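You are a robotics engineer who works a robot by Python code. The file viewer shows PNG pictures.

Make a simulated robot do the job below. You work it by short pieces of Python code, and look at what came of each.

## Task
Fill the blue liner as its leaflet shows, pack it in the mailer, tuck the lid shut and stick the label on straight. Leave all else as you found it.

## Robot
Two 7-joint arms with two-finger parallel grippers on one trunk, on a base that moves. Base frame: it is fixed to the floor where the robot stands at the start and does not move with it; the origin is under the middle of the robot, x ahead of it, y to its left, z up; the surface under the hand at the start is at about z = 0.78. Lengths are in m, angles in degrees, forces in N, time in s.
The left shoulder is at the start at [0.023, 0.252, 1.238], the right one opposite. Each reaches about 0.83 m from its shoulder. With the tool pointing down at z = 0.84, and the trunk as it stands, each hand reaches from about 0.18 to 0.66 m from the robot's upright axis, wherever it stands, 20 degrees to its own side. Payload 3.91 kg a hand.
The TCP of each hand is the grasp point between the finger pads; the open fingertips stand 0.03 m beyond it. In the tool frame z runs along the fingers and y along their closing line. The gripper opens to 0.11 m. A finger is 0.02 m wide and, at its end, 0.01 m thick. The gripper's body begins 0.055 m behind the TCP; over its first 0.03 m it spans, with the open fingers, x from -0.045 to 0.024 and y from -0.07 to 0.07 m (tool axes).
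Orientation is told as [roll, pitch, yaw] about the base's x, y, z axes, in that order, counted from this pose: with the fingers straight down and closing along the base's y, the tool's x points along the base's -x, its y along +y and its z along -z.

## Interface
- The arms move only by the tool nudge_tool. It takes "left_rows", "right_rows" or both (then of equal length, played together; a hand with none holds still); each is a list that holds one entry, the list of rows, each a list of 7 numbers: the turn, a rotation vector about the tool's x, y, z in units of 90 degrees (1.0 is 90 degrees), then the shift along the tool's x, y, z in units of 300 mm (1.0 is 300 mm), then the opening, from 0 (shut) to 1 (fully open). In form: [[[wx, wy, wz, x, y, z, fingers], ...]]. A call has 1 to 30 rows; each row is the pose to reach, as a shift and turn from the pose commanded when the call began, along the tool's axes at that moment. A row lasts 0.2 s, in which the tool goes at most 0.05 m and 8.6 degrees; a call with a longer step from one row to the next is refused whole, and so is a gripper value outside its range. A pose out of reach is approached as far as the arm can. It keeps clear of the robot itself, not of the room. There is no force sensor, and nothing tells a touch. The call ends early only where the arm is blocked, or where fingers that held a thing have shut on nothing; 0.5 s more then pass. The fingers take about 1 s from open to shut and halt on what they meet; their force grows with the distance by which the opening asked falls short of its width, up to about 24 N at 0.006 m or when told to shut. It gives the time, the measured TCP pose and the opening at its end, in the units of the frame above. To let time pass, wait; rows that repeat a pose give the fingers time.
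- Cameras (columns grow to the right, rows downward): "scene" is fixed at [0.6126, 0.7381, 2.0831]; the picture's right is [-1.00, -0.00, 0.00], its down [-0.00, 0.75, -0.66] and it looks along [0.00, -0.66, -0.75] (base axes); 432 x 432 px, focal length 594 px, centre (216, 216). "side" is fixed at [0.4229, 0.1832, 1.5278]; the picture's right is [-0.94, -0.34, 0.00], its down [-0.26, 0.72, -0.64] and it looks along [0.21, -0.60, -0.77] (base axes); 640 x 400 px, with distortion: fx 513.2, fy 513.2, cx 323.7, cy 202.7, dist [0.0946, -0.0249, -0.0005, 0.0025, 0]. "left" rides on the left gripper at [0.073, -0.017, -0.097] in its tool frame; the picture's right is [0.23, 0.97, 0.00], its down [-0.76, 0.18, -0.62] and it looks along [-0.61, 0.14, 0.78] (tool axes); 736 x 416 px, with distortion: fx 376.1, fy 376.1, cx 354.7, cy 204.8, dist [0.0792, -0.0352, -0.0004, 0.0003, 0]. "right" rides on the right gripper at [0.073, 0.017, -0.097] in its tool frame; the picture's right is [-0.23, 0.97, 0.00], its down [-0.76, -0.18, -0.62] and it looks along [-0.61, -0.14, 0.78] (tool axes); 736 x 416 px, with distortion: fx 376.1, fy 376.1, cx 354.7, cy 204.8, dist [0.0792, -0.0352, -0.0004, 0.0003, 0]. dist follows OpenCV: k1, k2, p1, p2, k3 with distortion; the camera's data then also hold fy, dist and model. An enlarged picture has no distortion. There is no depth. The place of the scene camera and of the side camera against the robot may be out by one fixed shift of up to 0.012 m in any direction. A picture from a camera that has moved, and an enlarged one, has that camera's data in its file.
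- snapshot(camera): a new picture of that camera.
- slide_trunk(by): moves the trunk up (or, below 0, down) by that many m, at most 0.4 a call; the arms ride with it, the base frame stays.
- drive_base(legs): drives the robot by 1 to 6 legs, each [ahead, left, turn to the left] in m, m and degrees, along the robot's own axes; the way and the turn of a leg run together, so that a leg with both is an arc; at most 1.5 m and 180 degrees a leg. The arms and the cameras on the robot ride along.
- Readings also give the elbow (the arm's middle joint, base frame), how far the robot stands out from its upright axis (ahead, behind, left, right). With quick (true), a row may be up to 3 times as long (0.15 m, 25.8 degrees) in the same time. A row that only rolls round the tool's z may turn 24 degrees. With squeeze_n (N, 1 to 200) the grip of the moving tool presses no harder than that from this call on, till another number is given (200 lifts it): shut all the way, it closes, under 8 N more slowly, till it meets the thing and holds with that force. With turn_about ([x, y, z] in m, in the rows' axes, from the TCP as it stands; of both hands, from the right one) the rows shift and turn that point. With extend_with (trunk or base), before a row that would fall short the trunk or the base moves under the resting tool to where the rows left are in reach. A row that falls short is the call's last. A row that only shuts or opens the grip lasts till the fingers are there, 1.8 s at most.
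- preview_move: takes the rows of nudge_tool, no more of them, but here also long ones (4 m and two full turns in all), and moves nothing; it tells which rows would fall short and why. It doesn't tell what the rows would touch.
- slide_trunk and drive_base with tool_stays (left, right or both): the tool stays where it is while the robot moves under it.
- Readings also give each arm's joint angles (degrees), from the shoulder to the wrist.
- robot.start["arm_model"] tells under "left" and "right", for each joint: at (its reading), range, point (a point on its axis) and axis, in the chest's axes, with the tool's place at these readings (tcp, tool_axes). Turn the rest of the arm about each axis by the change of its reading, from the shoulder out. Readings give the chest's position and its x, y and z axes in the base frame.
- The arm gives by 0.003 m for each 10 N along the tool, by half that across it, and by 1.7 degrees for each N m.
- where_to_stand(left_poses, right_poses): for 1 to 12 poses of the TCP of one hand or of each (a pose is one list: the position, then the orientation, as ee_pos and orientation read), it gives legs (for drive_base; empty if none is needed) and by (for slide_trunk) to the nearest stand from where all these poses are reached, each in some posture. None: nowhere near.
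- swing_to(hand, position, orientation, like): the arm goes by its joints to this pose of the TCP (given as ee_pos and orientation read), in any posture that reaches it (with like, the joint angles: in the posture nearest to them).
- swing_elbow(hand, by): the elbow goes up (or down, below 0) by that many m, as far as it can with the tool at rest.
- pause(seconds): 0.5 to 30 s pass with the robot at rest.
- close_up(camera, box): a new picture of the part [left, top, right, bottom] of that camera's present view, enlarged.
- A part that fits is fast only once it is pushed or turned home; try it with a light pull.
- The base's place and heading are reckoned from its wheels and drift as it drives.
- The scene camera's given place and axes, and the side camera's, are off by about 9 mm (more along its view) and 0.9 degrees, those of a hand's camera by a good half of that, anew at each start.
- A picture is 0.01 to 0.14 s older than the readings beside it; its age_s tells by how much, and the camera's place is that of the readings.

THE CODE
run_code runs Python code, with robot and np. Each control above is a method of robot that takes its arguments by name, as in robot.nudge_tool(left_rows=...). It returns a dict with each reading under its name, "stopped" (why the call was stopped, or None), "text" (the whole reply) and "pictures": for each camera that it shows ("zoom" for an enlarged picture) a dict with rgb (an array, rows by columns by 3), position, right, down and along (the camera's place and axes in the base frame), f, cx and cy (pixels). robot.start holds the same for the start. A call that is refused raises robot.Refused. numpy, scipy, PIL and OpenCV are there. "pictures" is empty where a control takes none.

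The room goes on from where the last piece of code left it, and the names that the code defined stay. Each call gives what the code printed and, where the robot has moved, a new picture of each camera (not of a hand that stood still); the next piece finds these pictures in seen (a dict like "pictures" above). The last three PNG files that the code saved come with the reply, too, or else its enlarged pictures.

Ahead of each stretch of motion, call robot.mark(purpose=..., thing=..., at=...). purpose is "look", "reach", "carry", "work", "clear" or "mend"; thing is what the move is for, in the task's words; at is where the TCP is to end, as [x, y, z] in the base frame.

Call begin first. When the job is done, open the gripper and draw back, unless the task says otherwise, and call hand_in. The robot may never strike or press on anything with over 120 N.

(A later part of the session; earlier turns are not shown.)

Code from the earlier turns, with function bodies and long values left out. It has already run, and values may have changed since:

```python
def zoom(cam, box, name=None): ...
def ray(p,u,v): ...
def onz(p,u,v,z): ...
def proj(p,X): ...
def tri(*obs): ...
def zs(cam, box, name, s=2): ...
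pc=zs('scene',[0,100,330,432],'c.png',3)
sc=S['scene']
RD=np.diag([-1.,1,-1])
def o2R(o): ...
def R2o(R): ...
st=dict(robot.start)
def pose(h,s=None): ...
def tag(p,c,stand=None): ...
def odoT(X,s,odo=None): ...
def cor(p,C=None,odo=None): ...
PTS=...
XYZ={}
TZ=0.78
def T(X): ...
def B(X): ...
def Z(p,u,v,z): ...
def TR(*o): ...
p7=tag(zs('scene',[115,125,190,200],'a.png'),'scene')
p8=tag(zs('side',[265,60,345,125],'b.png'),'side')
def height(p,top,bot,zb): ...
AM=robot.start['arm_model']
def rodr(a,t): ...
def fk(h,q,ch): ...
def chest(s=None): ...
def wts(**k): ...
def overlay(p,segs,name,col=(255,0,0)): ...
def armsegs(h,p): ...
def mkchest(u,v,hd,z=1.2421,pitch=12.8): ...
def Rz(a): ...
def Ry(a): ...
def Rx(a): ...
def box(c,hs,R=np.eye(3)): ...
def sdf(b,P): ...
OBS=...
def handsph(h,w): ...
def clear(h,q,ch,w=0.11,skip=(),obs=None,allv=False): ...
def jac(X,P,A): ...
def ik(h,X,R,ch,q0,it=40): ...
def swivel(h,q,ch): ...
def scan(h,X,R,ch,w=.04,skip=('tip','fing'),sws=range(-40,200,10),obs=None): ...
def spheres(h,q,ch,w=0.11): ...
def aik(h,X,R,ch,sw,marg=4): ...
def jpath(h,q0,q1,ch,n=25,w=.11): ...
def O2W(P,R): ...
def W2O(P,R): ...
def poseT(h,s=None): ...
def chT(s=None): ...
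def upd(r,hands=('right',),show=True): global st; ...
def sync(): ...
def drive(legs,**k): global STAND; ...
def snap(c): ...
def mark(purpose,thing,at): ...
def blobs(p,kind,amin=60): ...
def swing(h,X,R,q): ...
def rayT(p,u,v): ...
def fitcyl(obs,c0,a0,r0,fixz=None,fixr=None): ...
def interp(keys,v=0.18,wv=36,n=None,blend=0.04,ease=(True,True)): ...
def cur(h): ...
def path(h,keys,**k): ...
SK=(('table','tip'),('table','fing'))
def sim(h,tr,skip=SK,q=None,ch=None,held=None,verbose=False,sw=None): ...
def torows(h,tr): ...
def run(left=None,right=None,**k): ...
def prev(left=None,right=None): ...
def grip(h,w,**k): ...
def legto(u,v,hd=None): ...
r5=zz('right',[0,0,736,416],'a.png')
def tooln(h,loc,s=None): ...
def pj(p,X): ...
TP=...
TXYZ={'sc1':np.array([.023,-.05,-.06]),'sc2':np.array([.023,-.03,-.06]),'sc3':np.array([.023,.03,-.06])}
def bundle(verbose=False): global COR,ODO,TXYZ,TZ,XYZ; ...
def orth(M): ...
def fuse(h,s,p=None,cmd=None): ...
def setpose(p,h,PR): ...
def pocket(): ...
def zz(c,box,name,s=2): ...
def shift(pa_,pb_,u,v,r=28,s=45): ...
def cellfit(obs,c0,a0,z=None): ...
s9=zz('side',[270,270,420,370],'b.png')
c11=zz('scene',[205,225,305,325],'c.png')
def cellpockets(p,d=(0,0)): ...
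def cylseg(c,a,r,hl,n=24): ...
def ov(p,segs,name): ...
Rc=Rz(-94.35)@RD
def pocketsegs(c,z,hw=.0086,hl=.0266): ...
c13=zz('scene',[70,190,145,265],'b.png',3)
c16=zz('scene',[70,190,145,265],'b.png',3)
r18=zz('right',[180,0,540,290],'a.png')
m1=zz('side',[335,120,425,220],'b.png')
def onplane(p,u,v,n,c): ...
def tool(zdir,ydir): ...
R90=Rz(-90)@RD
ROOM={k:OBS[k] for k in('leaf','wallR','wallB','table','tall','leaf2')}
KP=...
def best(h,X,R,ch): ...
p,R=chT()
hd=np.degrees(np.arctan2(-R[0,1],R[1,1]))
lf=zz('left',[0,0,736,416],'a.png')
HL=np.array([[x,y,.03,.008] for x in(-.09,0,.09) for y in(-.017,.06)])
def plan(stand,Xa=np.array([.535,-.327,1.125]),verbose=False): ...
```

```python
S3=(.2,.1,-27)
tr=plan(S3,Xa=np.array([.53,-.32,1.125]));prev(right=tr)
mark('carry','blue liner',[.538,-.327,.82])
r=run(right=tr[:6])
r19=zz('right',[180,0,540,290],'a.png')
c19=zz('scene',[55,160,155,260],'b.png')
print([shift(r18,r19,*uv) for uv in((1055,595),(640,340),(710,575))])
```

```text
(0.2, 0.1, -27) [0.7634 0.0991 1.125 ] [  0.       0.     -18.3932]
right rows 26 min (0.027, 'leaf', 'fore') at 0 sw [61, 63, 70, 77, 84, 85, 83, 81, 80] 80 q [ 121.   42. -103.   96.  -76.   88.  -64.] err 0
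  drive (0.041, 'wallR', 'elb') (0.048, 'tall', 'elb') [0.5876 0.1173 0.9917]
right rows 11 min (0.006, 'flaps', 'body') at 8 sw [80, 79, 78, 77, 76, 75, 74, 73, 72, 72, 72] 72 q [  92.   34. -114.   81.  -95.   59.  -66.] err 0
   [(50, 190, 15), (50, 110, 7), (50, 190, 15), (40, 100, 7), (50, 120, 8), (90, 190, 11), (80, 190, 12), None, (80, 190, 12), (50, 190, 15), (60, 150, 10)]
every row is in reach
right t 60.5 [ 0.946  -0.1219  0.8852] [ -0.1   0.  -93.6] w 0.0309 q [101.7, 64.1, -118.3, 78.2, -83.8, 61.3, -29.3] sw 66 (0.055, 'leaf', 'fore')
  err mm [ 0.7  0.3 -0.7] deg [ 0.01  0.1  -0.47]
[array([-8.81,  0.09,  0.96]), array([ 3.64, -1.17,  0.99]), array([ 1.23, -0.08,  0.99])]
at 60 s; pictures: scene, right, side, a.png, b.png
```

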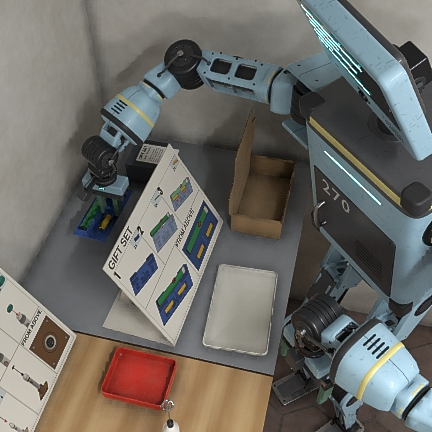

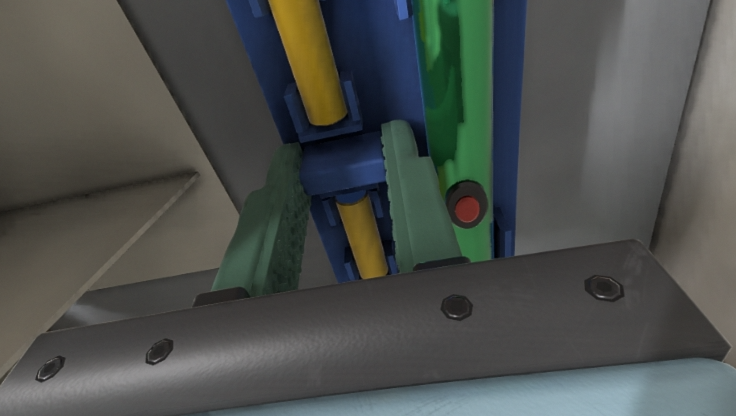

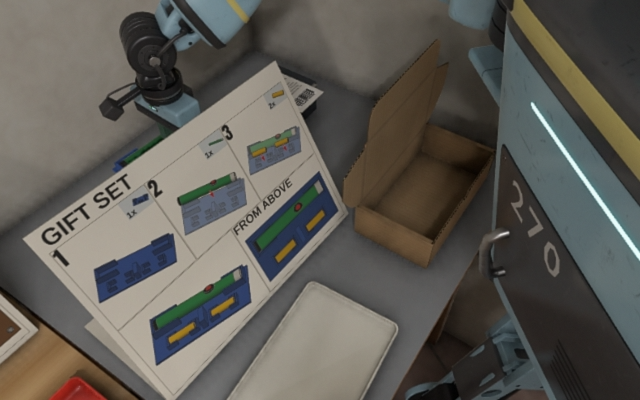

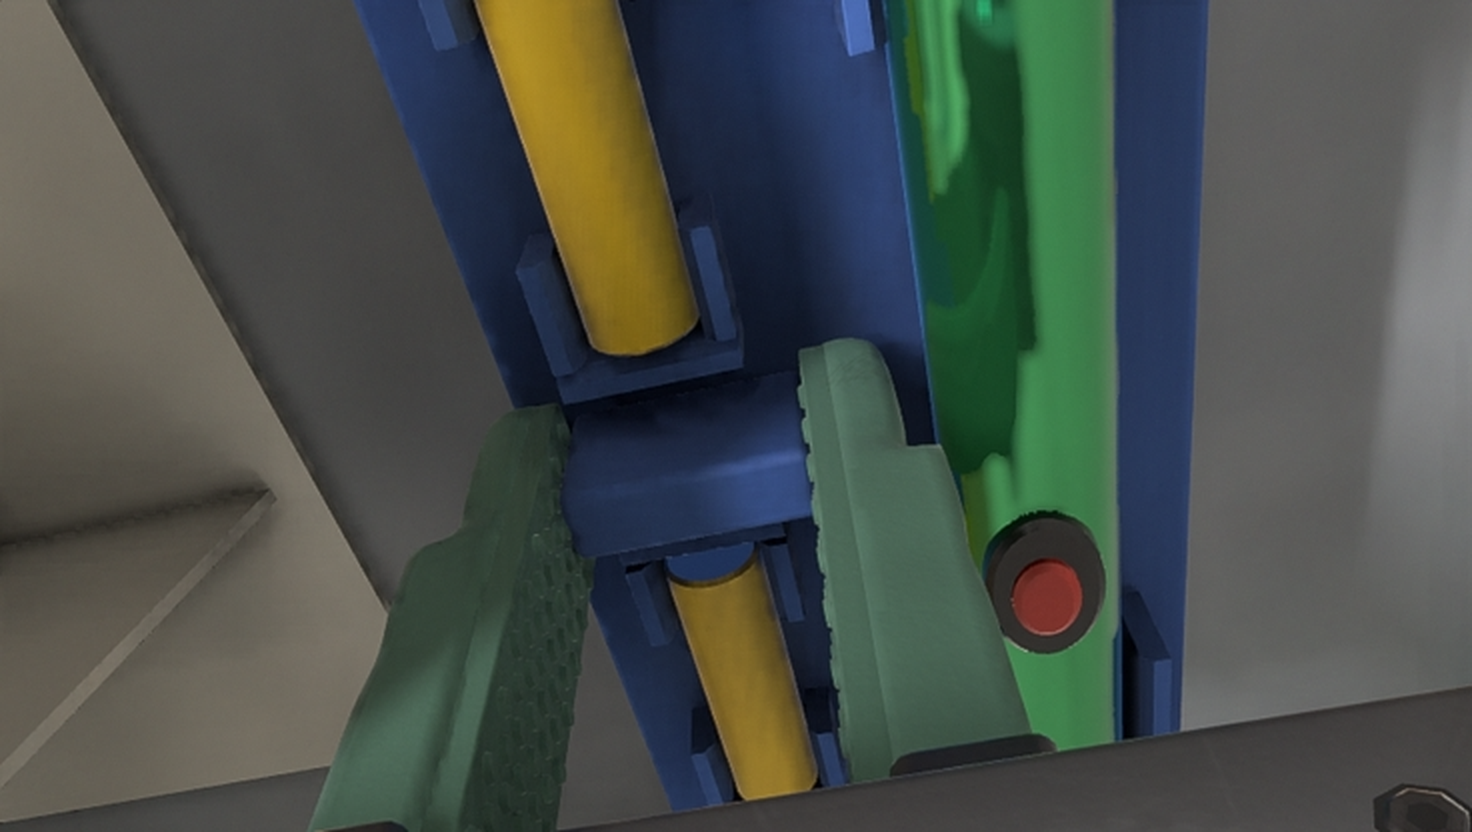

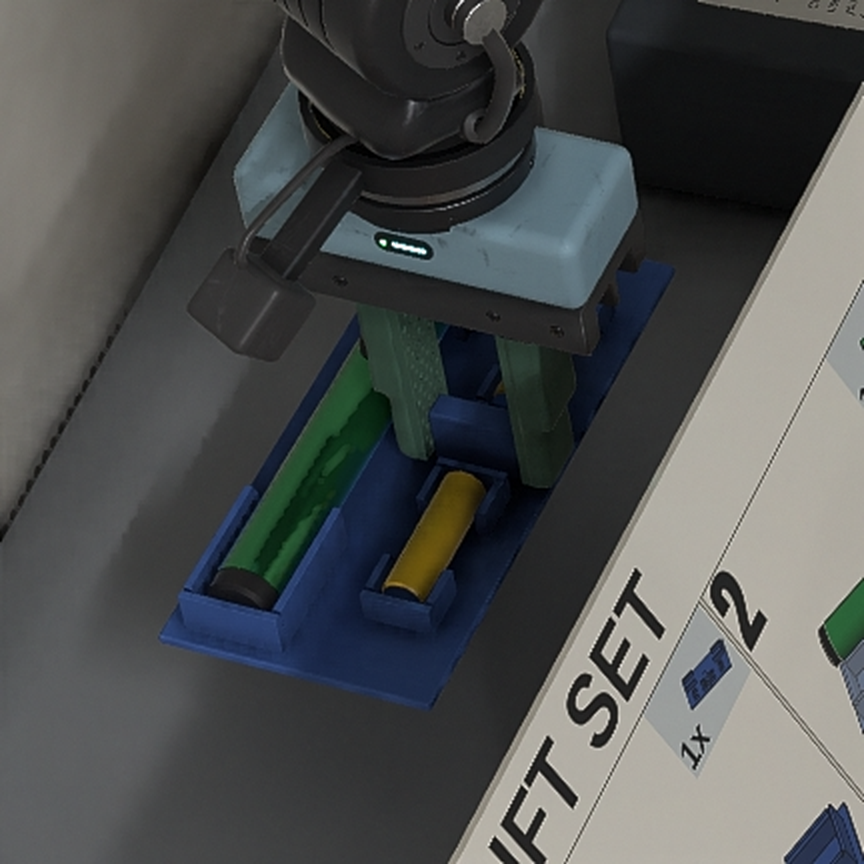

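```python
def legto(u,v,hd=None):
    p,R=chT();h0=np.degrees(np.arctan2(-R[0,1],R[1,1]));dh=0. if hd is None else hd-h0
    d=Rz(-h0-dh/2)@(np.array([u,v,0])-[p[0],p[1],0])/np.sinc(dh/360)
    return [round(float(d[0]),4),round(float(d[1]),4),round(float(dh),2)]
def drivecheck(leg,held=None):
    c0=chT();h0=np.degrees(np.arctan2(-c0[1][0,1],c0[1][1,1]));o=[]
    for t in np.linspace(0,1,13):
        ch=(c0[0]+Rz(h0+t*leg[2]/2)@np.array([leg[0],leg[1],0])*t*np.sinc(t*leg[2]/360),Rz(t*leg[2])@c0[1])
        for h in AM: o.append(clear(h,st[h+'_joint angles'],ch,st[h+'_grip_width'])+(h,round(t,2)))
    return min(o)
r=run(right=tr[6:])
leg=legto(*S3);dc=drivecheck(leg);print(leg,dc)
if not r['stopped'] and dc[0]>.025 and st['right_grip_width']>.029:
    r=drive([leg])
    r20=zz('right',[0,0,736,416],'a.png')
    s20=zz('side',[330,0,580,280],'b.png')
    c20=zz('scene',[205,60,335,240],'c.png',3)
```

```text
right t 64.9 [0.764  0.1003 1.1253] [ -0.1   0.  -18.6] w 0.0309 q [122.6, 41.1, -104.5, 95.9, -75.4, 87.5, -64.3] sw 79 (0.066, 'leaf', 'tip')
  err mm [0.6 1.2 0.3] deg [-0.09  0.03 -0.19]
[-0.0351, 0.2022, -71.61] (0.039, 'wallR', 'elb', 'right', np.float64(0.83))
STOPPED stopped in leg 1: the robot was blocked (the scanner: something stands in the base's way); the commanded pose is now the measured one t: 72.6
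left_ee_pos: [0.5927, -0.0196, 0.9931]
left_orientation: [0.0, 0.0, -37.2]
left_grip_width: 0.11
left_joint angles: [92.9, 50.0, -89.9, 129.5, 80.2, -88.3, 79.7]
left_elbow: [0.7048, 0.264, 1.1975]
right_ee_pos: [0.4609, -0.4405, 1.1255]
right_orientation: [-0.1, -0.1, -100.5]
right_grip_width: 0.0309
right_joint angles: [122.6, 41.2, -104.5, 95.9, -75.4, 87.5, -64.3]
right_elbow: [0.1553, -0.4926, 1.3242]
trunk travel left (down, up): [-0.491, 0.024]
robot x, y, heading: [0.2069, 0.0349, -37.3]
stands out: [0.55, 0.28, 0.551, 0.524]
chest position: [0.2098, 0.0319, 1.2423]
chest axes: [[0.7755, -0.5908, -0.2227], [0.606, 0.7954, 0.0], [0.1771, -0.135, 0.9749]]
stopped in leg 1: the robot was blocked (the scanner: something stands in the base's way); the commanded pose is now the measured one
left t 72.6 [0.5815 0.1224 0.9931] [  0.    0.  -23.9] w 0.11 q [92.9, 50.0, -89.9, 129.5, 80.2, -88.3, 79.7] sw 92 (0.048, 'tall', 'elb')
right t 72.6 [ 0.5502 -0.3175  1.1255] [ -0.1  -0.1 -87.2] w 0.0309 q [122.6, 41.2, -104.5, 95.9, -75.4, 87.5, -64.3] sw 79 (0.039, 'wallR', 'elb')
t: 72.6
left_ee_pos: [0.5927, -0.0196, 0.9931]
left_orientation: [0.0, 0.0, -37.2]
left_grip_width: 0.11
left_joint angles: [92.9, 50.0, -89.9, 129.5, 80.2, -88.3, 79.7]
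left_elbow: [0.7048, 0.264, 1.1975]
right_ee_pos: [0.4609, -0.4405, 1.1255]
right_orientation: [-0.1, -0.1, -100.5]
right_grip_width: 0.0309
right_joint angles: [122.6, 41.2, -104.5, 95.9, -75.4, 87.5, -64.3]
right_elbow: [0.1553, -0.4926, 1.3242]
trunk travel left (down, up): [-0.491, 0.024]
robot x, y, heading: [0.2069, 0.0349, -37.3]
stands out: [0.55, 0.28, 0.551, 0.524]
chest position: [0.2098, 0.0319, 1.2423]
chest axes: [[0.7755, -0.5908, -0.2227], [0.606, 0.7954, 0.0], [0.1771, -0.135, 0.9749]]
stopped in leg 1: the robot was blocked (the scanner: something stands in the base's way); the commanded pose is now the measured one
at 73 s; pictures: scene, right, left, side, a.png, b.png, c.png
```

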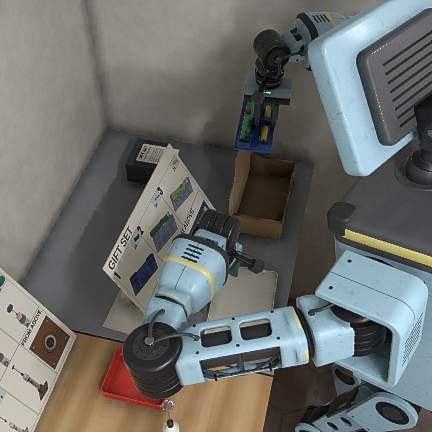

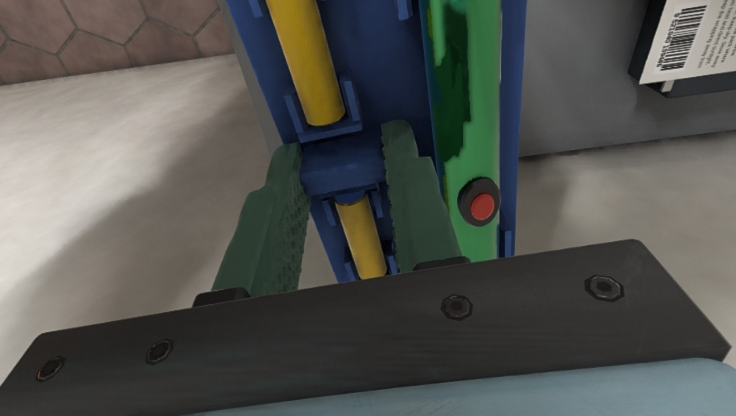

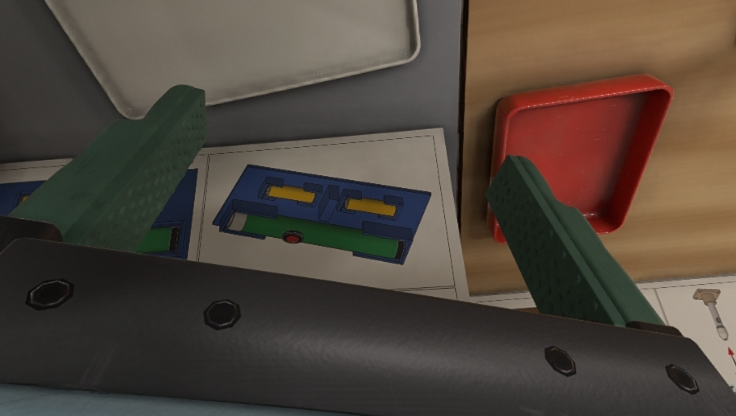

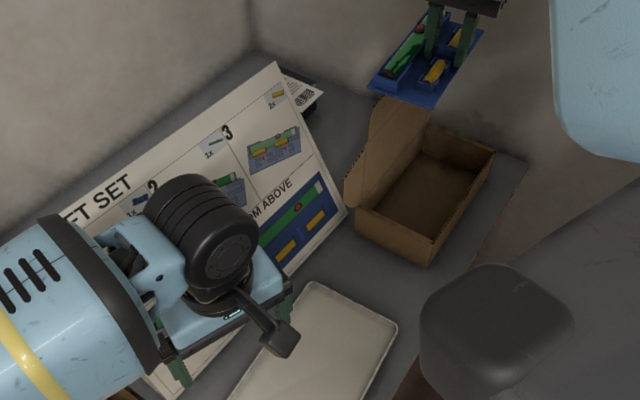

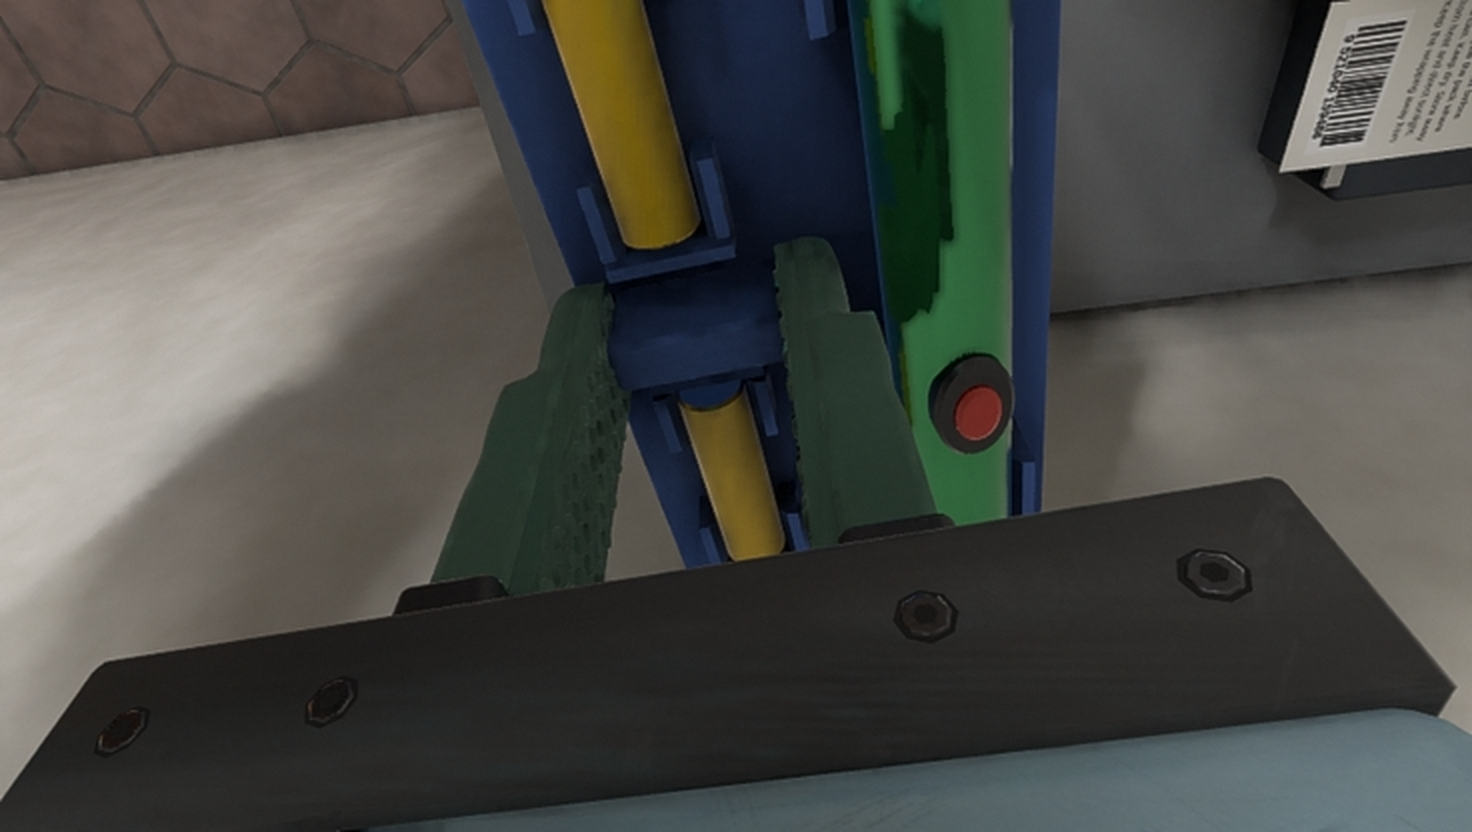

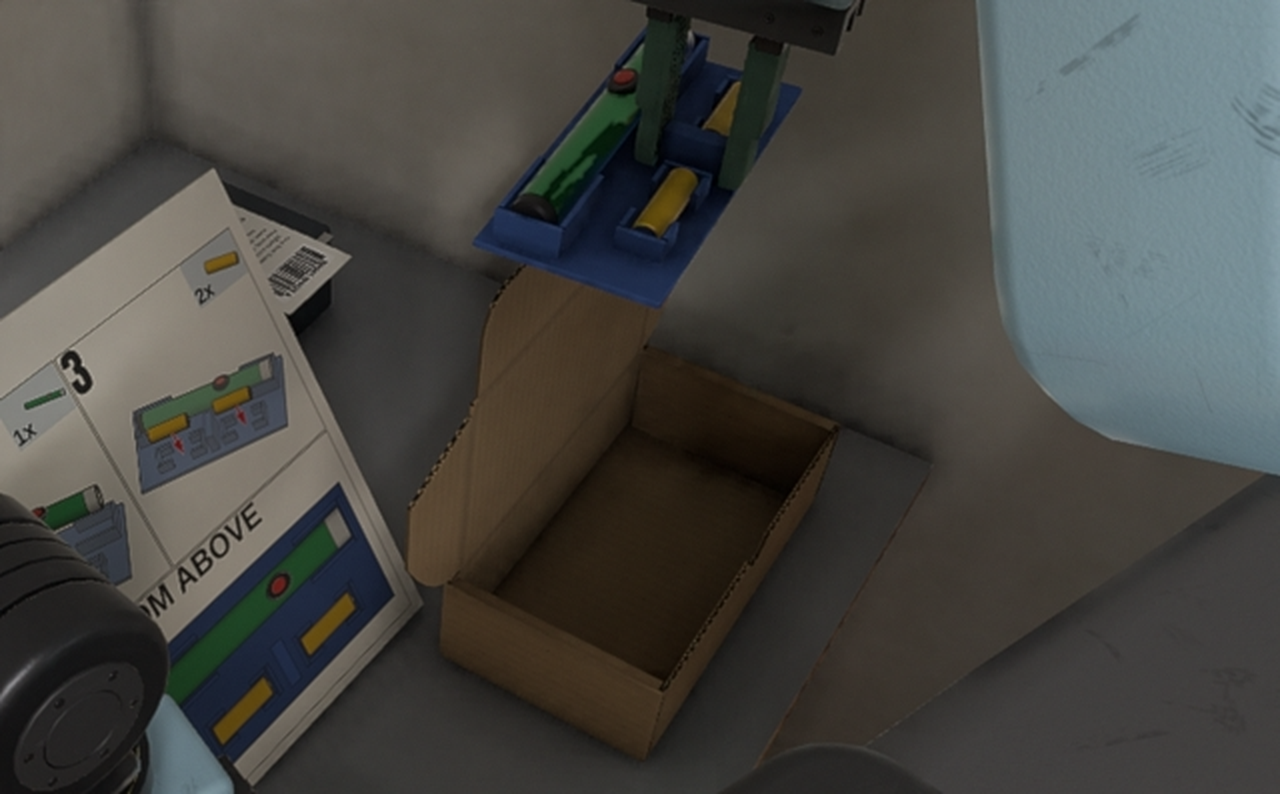

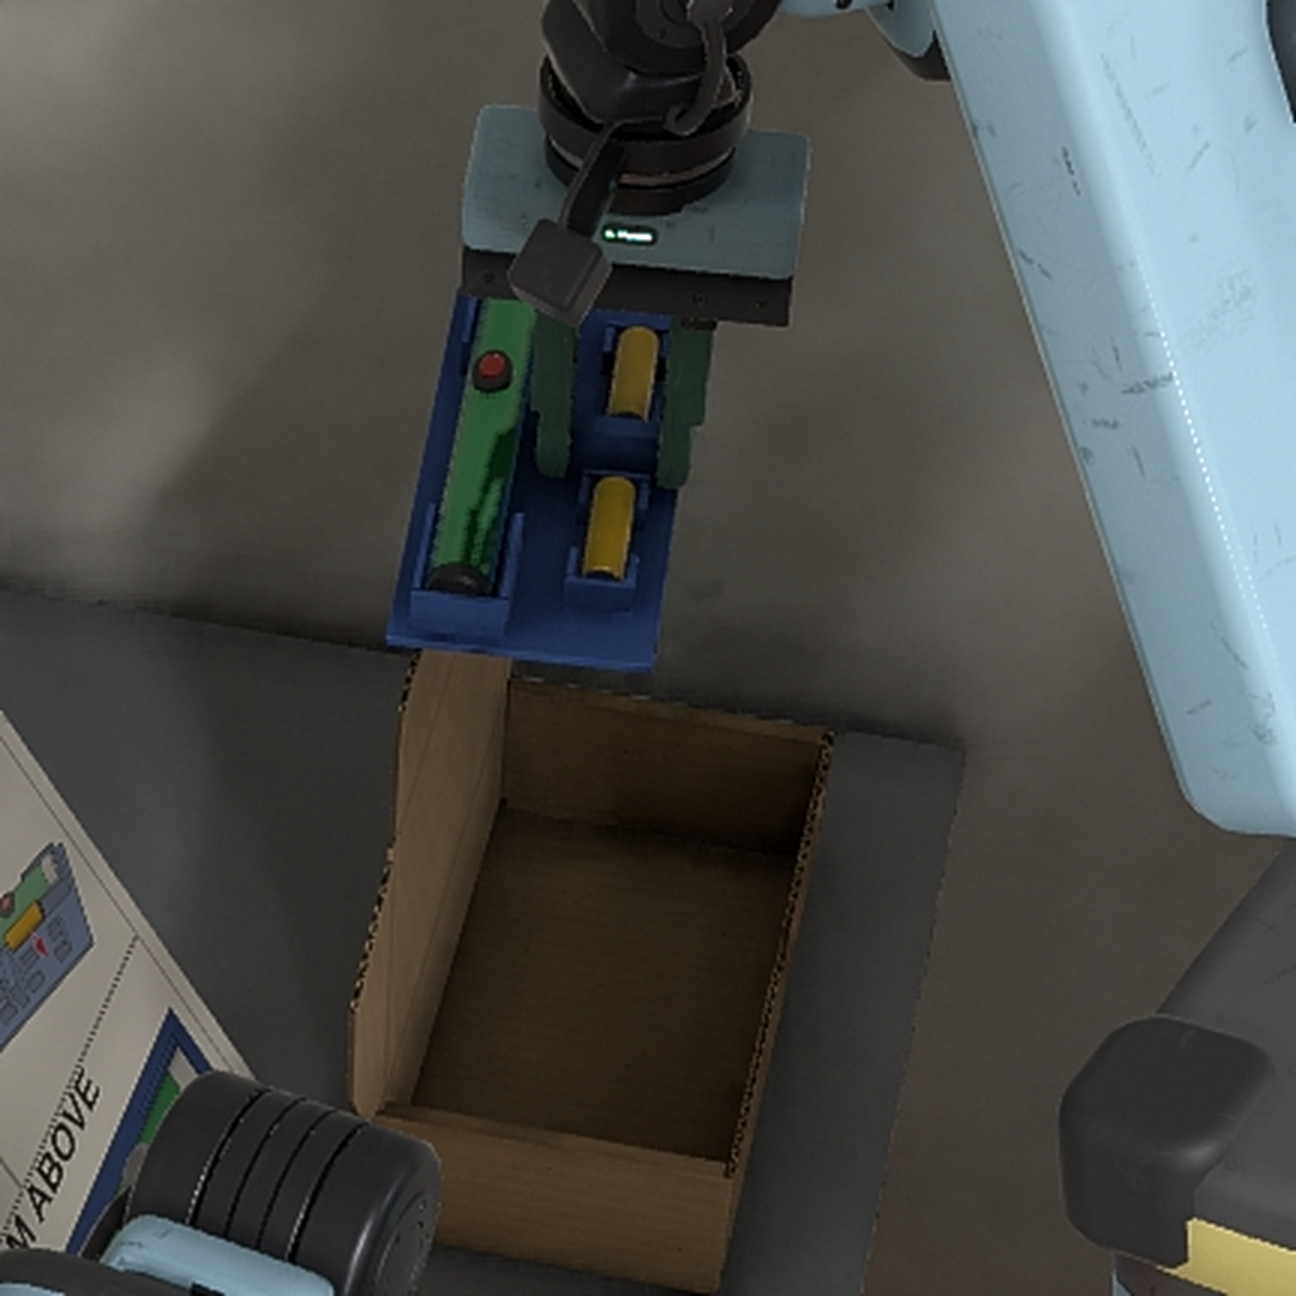

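```python
l20=zz('left',[0,0,736,416],'a.png')
c21=zz('scene',[235,65,305,135],'b.png')
c22=zz('scene',[130,370,192,432],'c.png',1)
print(blobs(l20,'r'),{k:pj(l20,T(XYZ[k]))[0] for k in('pbut2','lb4','leafBLin','leafmid','leafblue','leafblue2')})
print([pj(c21,tooln('right',TXYZ[k],c21['st'])) for k in ('sc1','sc2','sc3')],[pj(s20,tooln('right',TXYZ[k],c21['st'])) for k in ('sc1','sc2','sc3')])
print(pj(c22,T(Z(pc,655,1192,1.05))))
```

```text
[(593.1, 479.7, 131), (1010.2, 468.2, 708), (1177.7, 290.6, 70358)] {'pbut2': array([633.2037, 469.2111]), 'lb4': array([537.7413, 321.2055]), 'leafBLin': array([914.7186, 248.6743]), 'leafmid': array([460.1468, 304.9787]), 'leafblue': array([438.8913, 334.0423]), 'leafblue2': array([918.164 , 365.7719])}
[array([[702.0271, 445.5063]]), array([[596.2228, 432.8782]]), array([[342.2787, 402.2566]])] [array([[855.5577,  32.8264]]), array([[807.2177,  19.0108]]), array([[695.0577, -12.9337]])]
[[263.0951 246.6087]]
at 73 s; pictures: a.png, b.png, c.png
```

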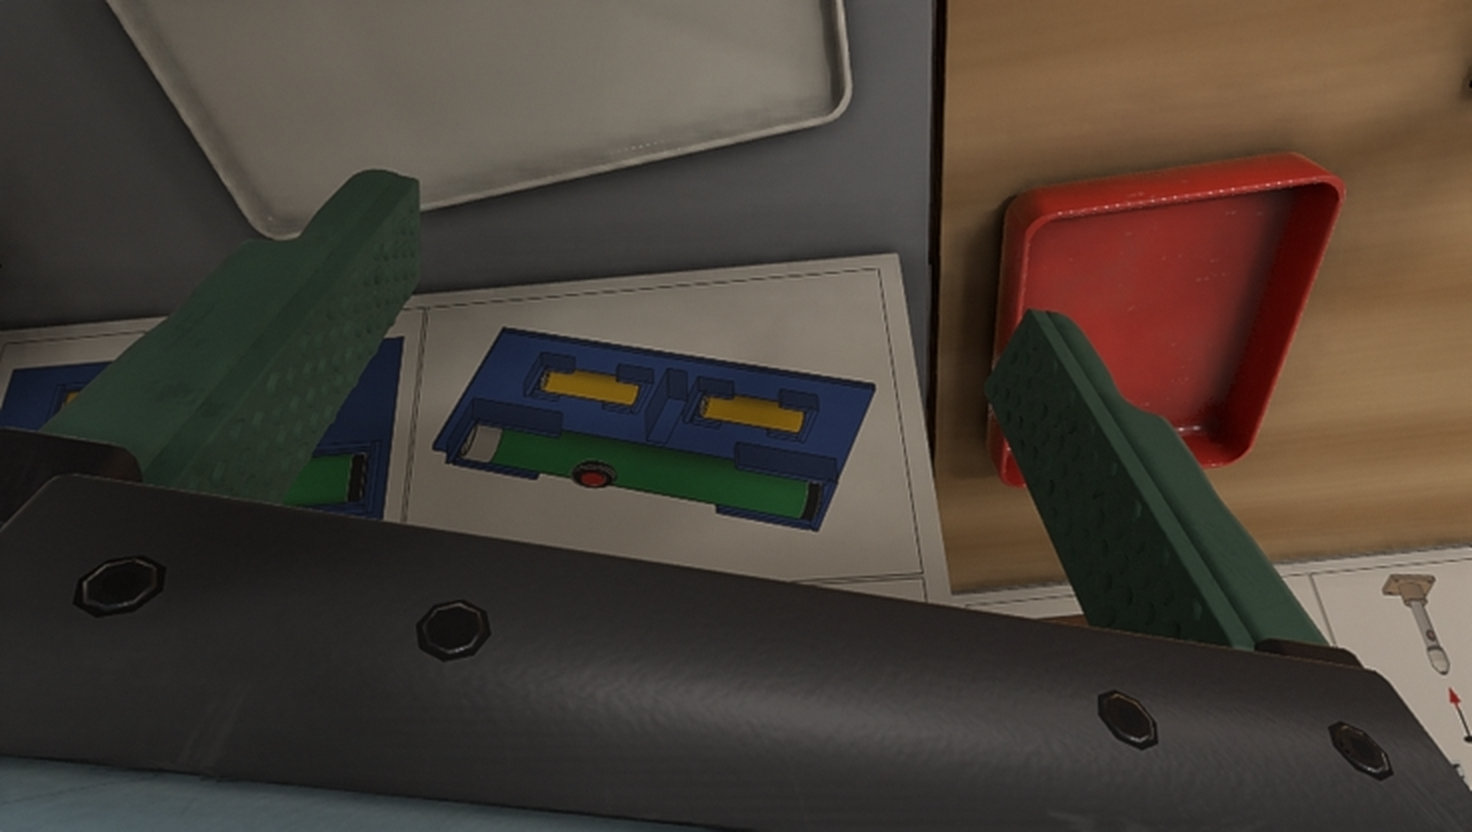

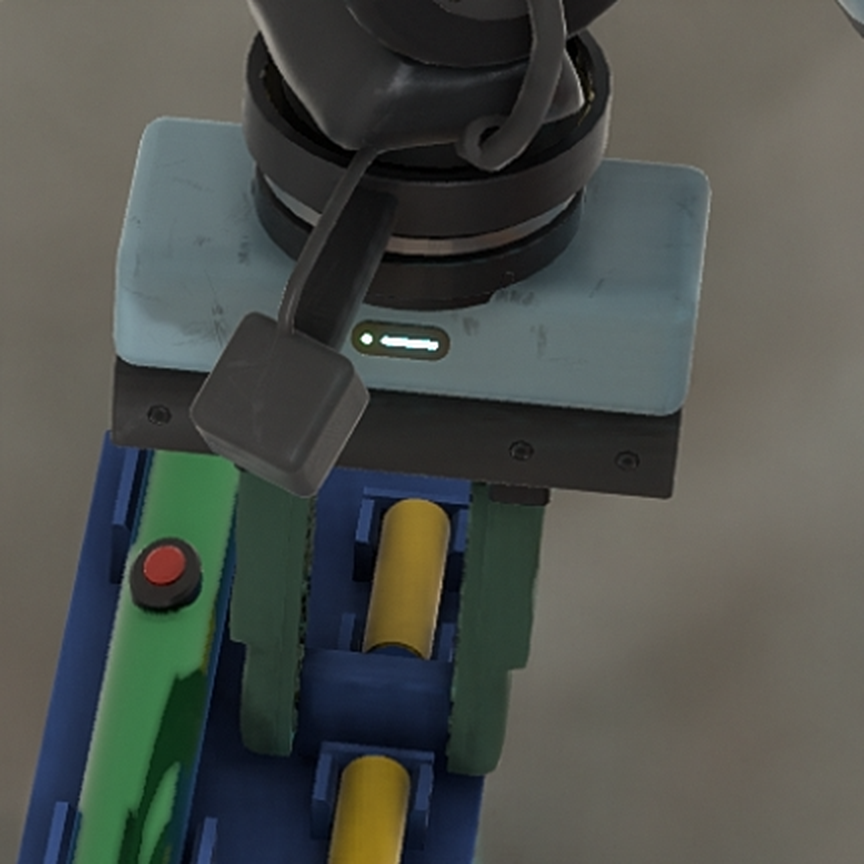

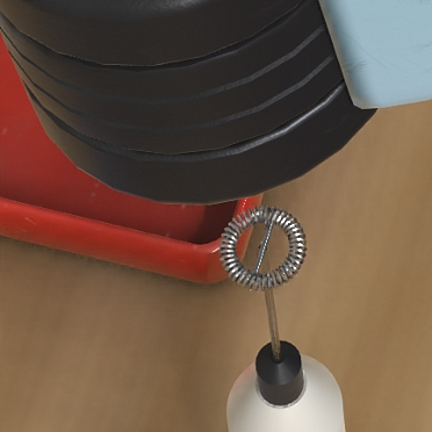

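```python
for k,uv in {'pbut2':(593.1,479.7),'lb4':(504,327),'leafBLin':(878,268),'leafmid':(426,309),'leafblue':(403,337),'leafblue2':(876,383)}.items(): PTS[k].append((l20,*uv))
TP['sc1']+=[(c21,627,460),(s20,817,31)];TP['sc2']+=[(c21,521,450),(s20,770,19)]
TP['sc4']=[(r5,1214,574),(c21,159,413),(c11,262,277)];TXYZ['sc4']=np.array([.0227,.0458,-.0627])
TP['sc1']+=[(c11,559,388),(s9,820,462),(c13,1031,265),(c16,815,647)];TP['sc2']+=[(c11,491,363),(s9,724,377),(c13,911,232),(c16,690,616)];TP['sc3']+=[(s9,505,178),(c13,621,159),(c16,391,537)]
PTS['labelFR']=[(p7,745,286),(p8,871,387),(r20,1279,173)]
PTS['peelR']=[(p8,790,298),(r20,1321,189)]
bundle(True)
for h in AM: print(poseT(h)[0],R2o(poseT(h)[1]),clear(h,st[h+'_joint angles'],chT(),allv=True)[:3])
print(chT()[0])
```

```text
FLtop [ 0.4812 -0.2003  0.8503] [0.3 0.6 0.3 0.7]
FRtop [ 0.4811 -0.4533  0.8459] [1.9 0.8 0.7]
FLbot [ 0.48   -0.2003  0.781 ] [0.4 1.9 0.2]
BLbot [ 0.6213 -0.2007  0.7803] [0.6 0.1 0.8]
BLtop [ 0.6207 -0.1984  0.8482] [0.6 0.6 1.1]
notch [ 0.4819 -0.3261  0.8348] [0.3 1. ]
leafTR [ 0.7998 -0.2357  1.0408] [0. 0.]
leafBR [ 0.6491 -0.223   0.7856] [0.1 0.2 0.2]
leafTL [0.8244 0.1848 1.0415] [0. 0.]
leafBLin [0.676  0.1841 0.7891] [1.7 0.2 0.2 0.5 3.3]
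leafmid [ 0.6645 -0.0158  0.7897] [0.6 0.  0.5 0.2 1.8]
leafblue [ 0.6706 -0.0251  0.8014] [0.7 0.4 0.6 0.3 1.6]
leafblue2 [0.7021 0.175  0.8364] [0.2 0.7 2.5]
leafblue3 [ 0.713  -0.0273  0.8766] [0.9 0.7]
foot [0.8644 0.183  0.7824] [0.4 0.3]
cellA [0.5226 0.1146 0.7906] [1.3 0.1 1.4 0. ]
button [0.5788 0.0204 0.8071] [0.5 0.  0.6 0.1 0.1 0.2 0.3]
tableFR [ 0.4263 -0.5285  0.7793] [1.2 0.6]
tableFL [0.4267 0.2089 0.7783] [0.2 0.8]
cellB [ 0.5219 -0.026   0.7923] [1.3 1.  0.2 0.3 1.9]
pbut [ 0.696  -0.1389  0.8564] [0.2 0.  0.1 0.1 0. ]
pcell [ 0.6738 -0.1562  0.8182] [0.4 0.  0.3 0.1]
pcell1 [ 0.678  -0.0768  0.8191] [0.1 0.3 0.2 0. ]
pbut2 [0.7111 0.0584 0.8637] [0.1 0.2 0.4 2. ]
lb4 [0.673  0.0199 0.8013] [0.6 0.2 0.2 0.9 1.5]
cellBm [ 0.5276 -0.0035  0.7878] [0.5 0.3 0.3]
l1 [ 0.9305 -0.1119  0.7931] [0.1 0.1]
l2 [ 0.954  -0.1141  0.7934] [0.1 0. ]
l3 [ 0.9323 -0.0943  0.7933] [0.5 0.3]
l4 [ 0.9353 -0.0945  0.7933] [0.4 0.2]
l5 [ 0.952  -0.0961  0.7934] [0.2 0.1]
l6 [ 0.9551 -0.0965  0.7932] [0.2 0.2]
l7 [ 0.9341 -0.0702  0.7934] [0.1 0. ]
l8 [ 0.937  -0.0704  0.7934] [0. 0.]
l9 [ 0.9542 -0.0721  0.793 ] [0.2 0.2]
l10 [ 0.9572 -0.0724  0.7931] [0.1 0.1]
l11 [ 0.9743 -0.0826  0.7979] [0. 0.]
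l12 [ 1.0065 -0.0854  0.7984] [0. 0.]
labelFR [ 0.8506 -0.4433  0.8238] [ 9.   1.3 10.3]
peelR [ 0.8896 -0.4738  0.808 ] [ 0.3 18.3]
sc1 [ 0.0223 -0.0457 -0.0628] [0.1 0.8 0.2 0.2 0.4 1.2 1.  0.1 0.2 0.4 0.6]
sc2 [ 0.0224 -0.0251 -0.0628] [0.1 0.7 0.2 0.4 0.  1.1 0.4 0.1 0.1 0.8 0.5]
sc3 [ 0.0224  0.0252 -0.0629] [0.  0.2 0.1 0.5 0.3 0.1 0.9 0.8]
tail [ 0.0859 -0.0003  0.0255] [0.8 0.2 0.1 0.6]
tbut [-0.0235  0.0014  0.0125] [0.  0.4 0.3]
sc4 [ 0.0216  0.0463 -0.0622] [0.  0.9 0.6]
known right [-0.3 -0.3]
known right [-0.   0.1]
known right [-0.9 -0.2]
known right [-0.8  0.1]
known left [0.3 0.2]
known left [0.4 0.6]
known left [-0.3  0.4]
known left [-0.2  1.1]
known side [ 0.6 -3. ]
known scene [ 0.1 -2.4]
known scene [ 0.2 -0.6]
known right [ 0.6 -0.2]
scene [-0.4115  0.6981  0.6289] [0.0022 0.0005 0.0041]
side [ 0.0412 -0.1397 -0.0351] [0.0046 0.0114 0.0144]
left [ 0.326  -0.2988 -0.0473] [-0.0019  0.0023  0.006 ]
right [ 0.5391 -0.0844  0.3679] [ 0.0038  0.0004 -0.0021]
TZ 0.7801803350493908 [0.0045 0.0035 0.0047] 113.70208579408995
[0.5823 0.1344 0.9931] [  0.       0.     -22.5642] [(0.048, 'tall', 'elb'), (0.139, 'leaf', 'tip'), (0.165, 'redtray', 'tip')]
[ 0.5612 -0.3061  1.1255] [ -0.1     -0.1    -85.8642] [(0.044, 'wallR', 'elb'), (0.049, 'lid', 'tip'), (0.111, 'lid2', 'tip')]
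[0.1988 0.0875 1.2423]
at 73 s; pictures: none, as the robot has not moved
```

```python
print(pj(r20,[[.8355,-.417,.851],[.8355,-.340,.851],[.861,-.428,.851]]),r20['f'],r20['cx'],r20['cy'],r5['f'],r5['cx'],r5['cy'])
for uv,z in(((1279,173),.851),((1332,0),.851),((1472,148),.851),((1055,315),.78),((1472,262),.78),((0,181),0),((478,107),0),((548,305),.78),((445,0),.78)): print(uv,T(Z(r20,*uv,z)))
print(T(cor(r20)['position']),poseT('right',r20['st']))
s21=zz('side',[265,60,345,125],'a.png');print(shift(p8,s21,871,387))
s22=zz('side',[350,0,520,110],'b.png')
s23=zz('side',[140,240,330,400],'c.png')
```

```text
[[1293.5865  168.0214]
 [1345.4948   -3.162 ]
 [1341.0635  181.1273]] 767.6 719.8 409.4 767.6 719.8 409.4
(1279, 173) [ 0.8291 -0.4185  0.851 ]
(1332, 0) [ 0.8301 -0.3404  0.851 ]
(1472, 148) [ 0.9186 -0.4206  0.851 ]
(1055, 315) [ 0.756  -0.5331  0.78  ]
(1472, 262) [ 1.0155 -0.536   0.78  ]
(0, 181) [-0.6664 -0.517   0.    ]
(478, 107) [ 0.1496 -0.5319  0.    ]
(548, 305) [ 0.4224 -0.4702  0.78  ]
(445, 0) [ 0.424  -0.2863  0.78  ]
[ 0.5769 -0.2315  1.2244] (array([ 0.5608, -0.3061,  1.1254]), array([[-0.0715,  0.9974, -0.0019],
       [ 0.9974,  0.0715, -0.0012],
       [-0.0011, -0.0019, -1.    ]]))
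[-0.25 -0.14  1.  ]
at 73 s; pictures: a.png, b.png, c.png
```

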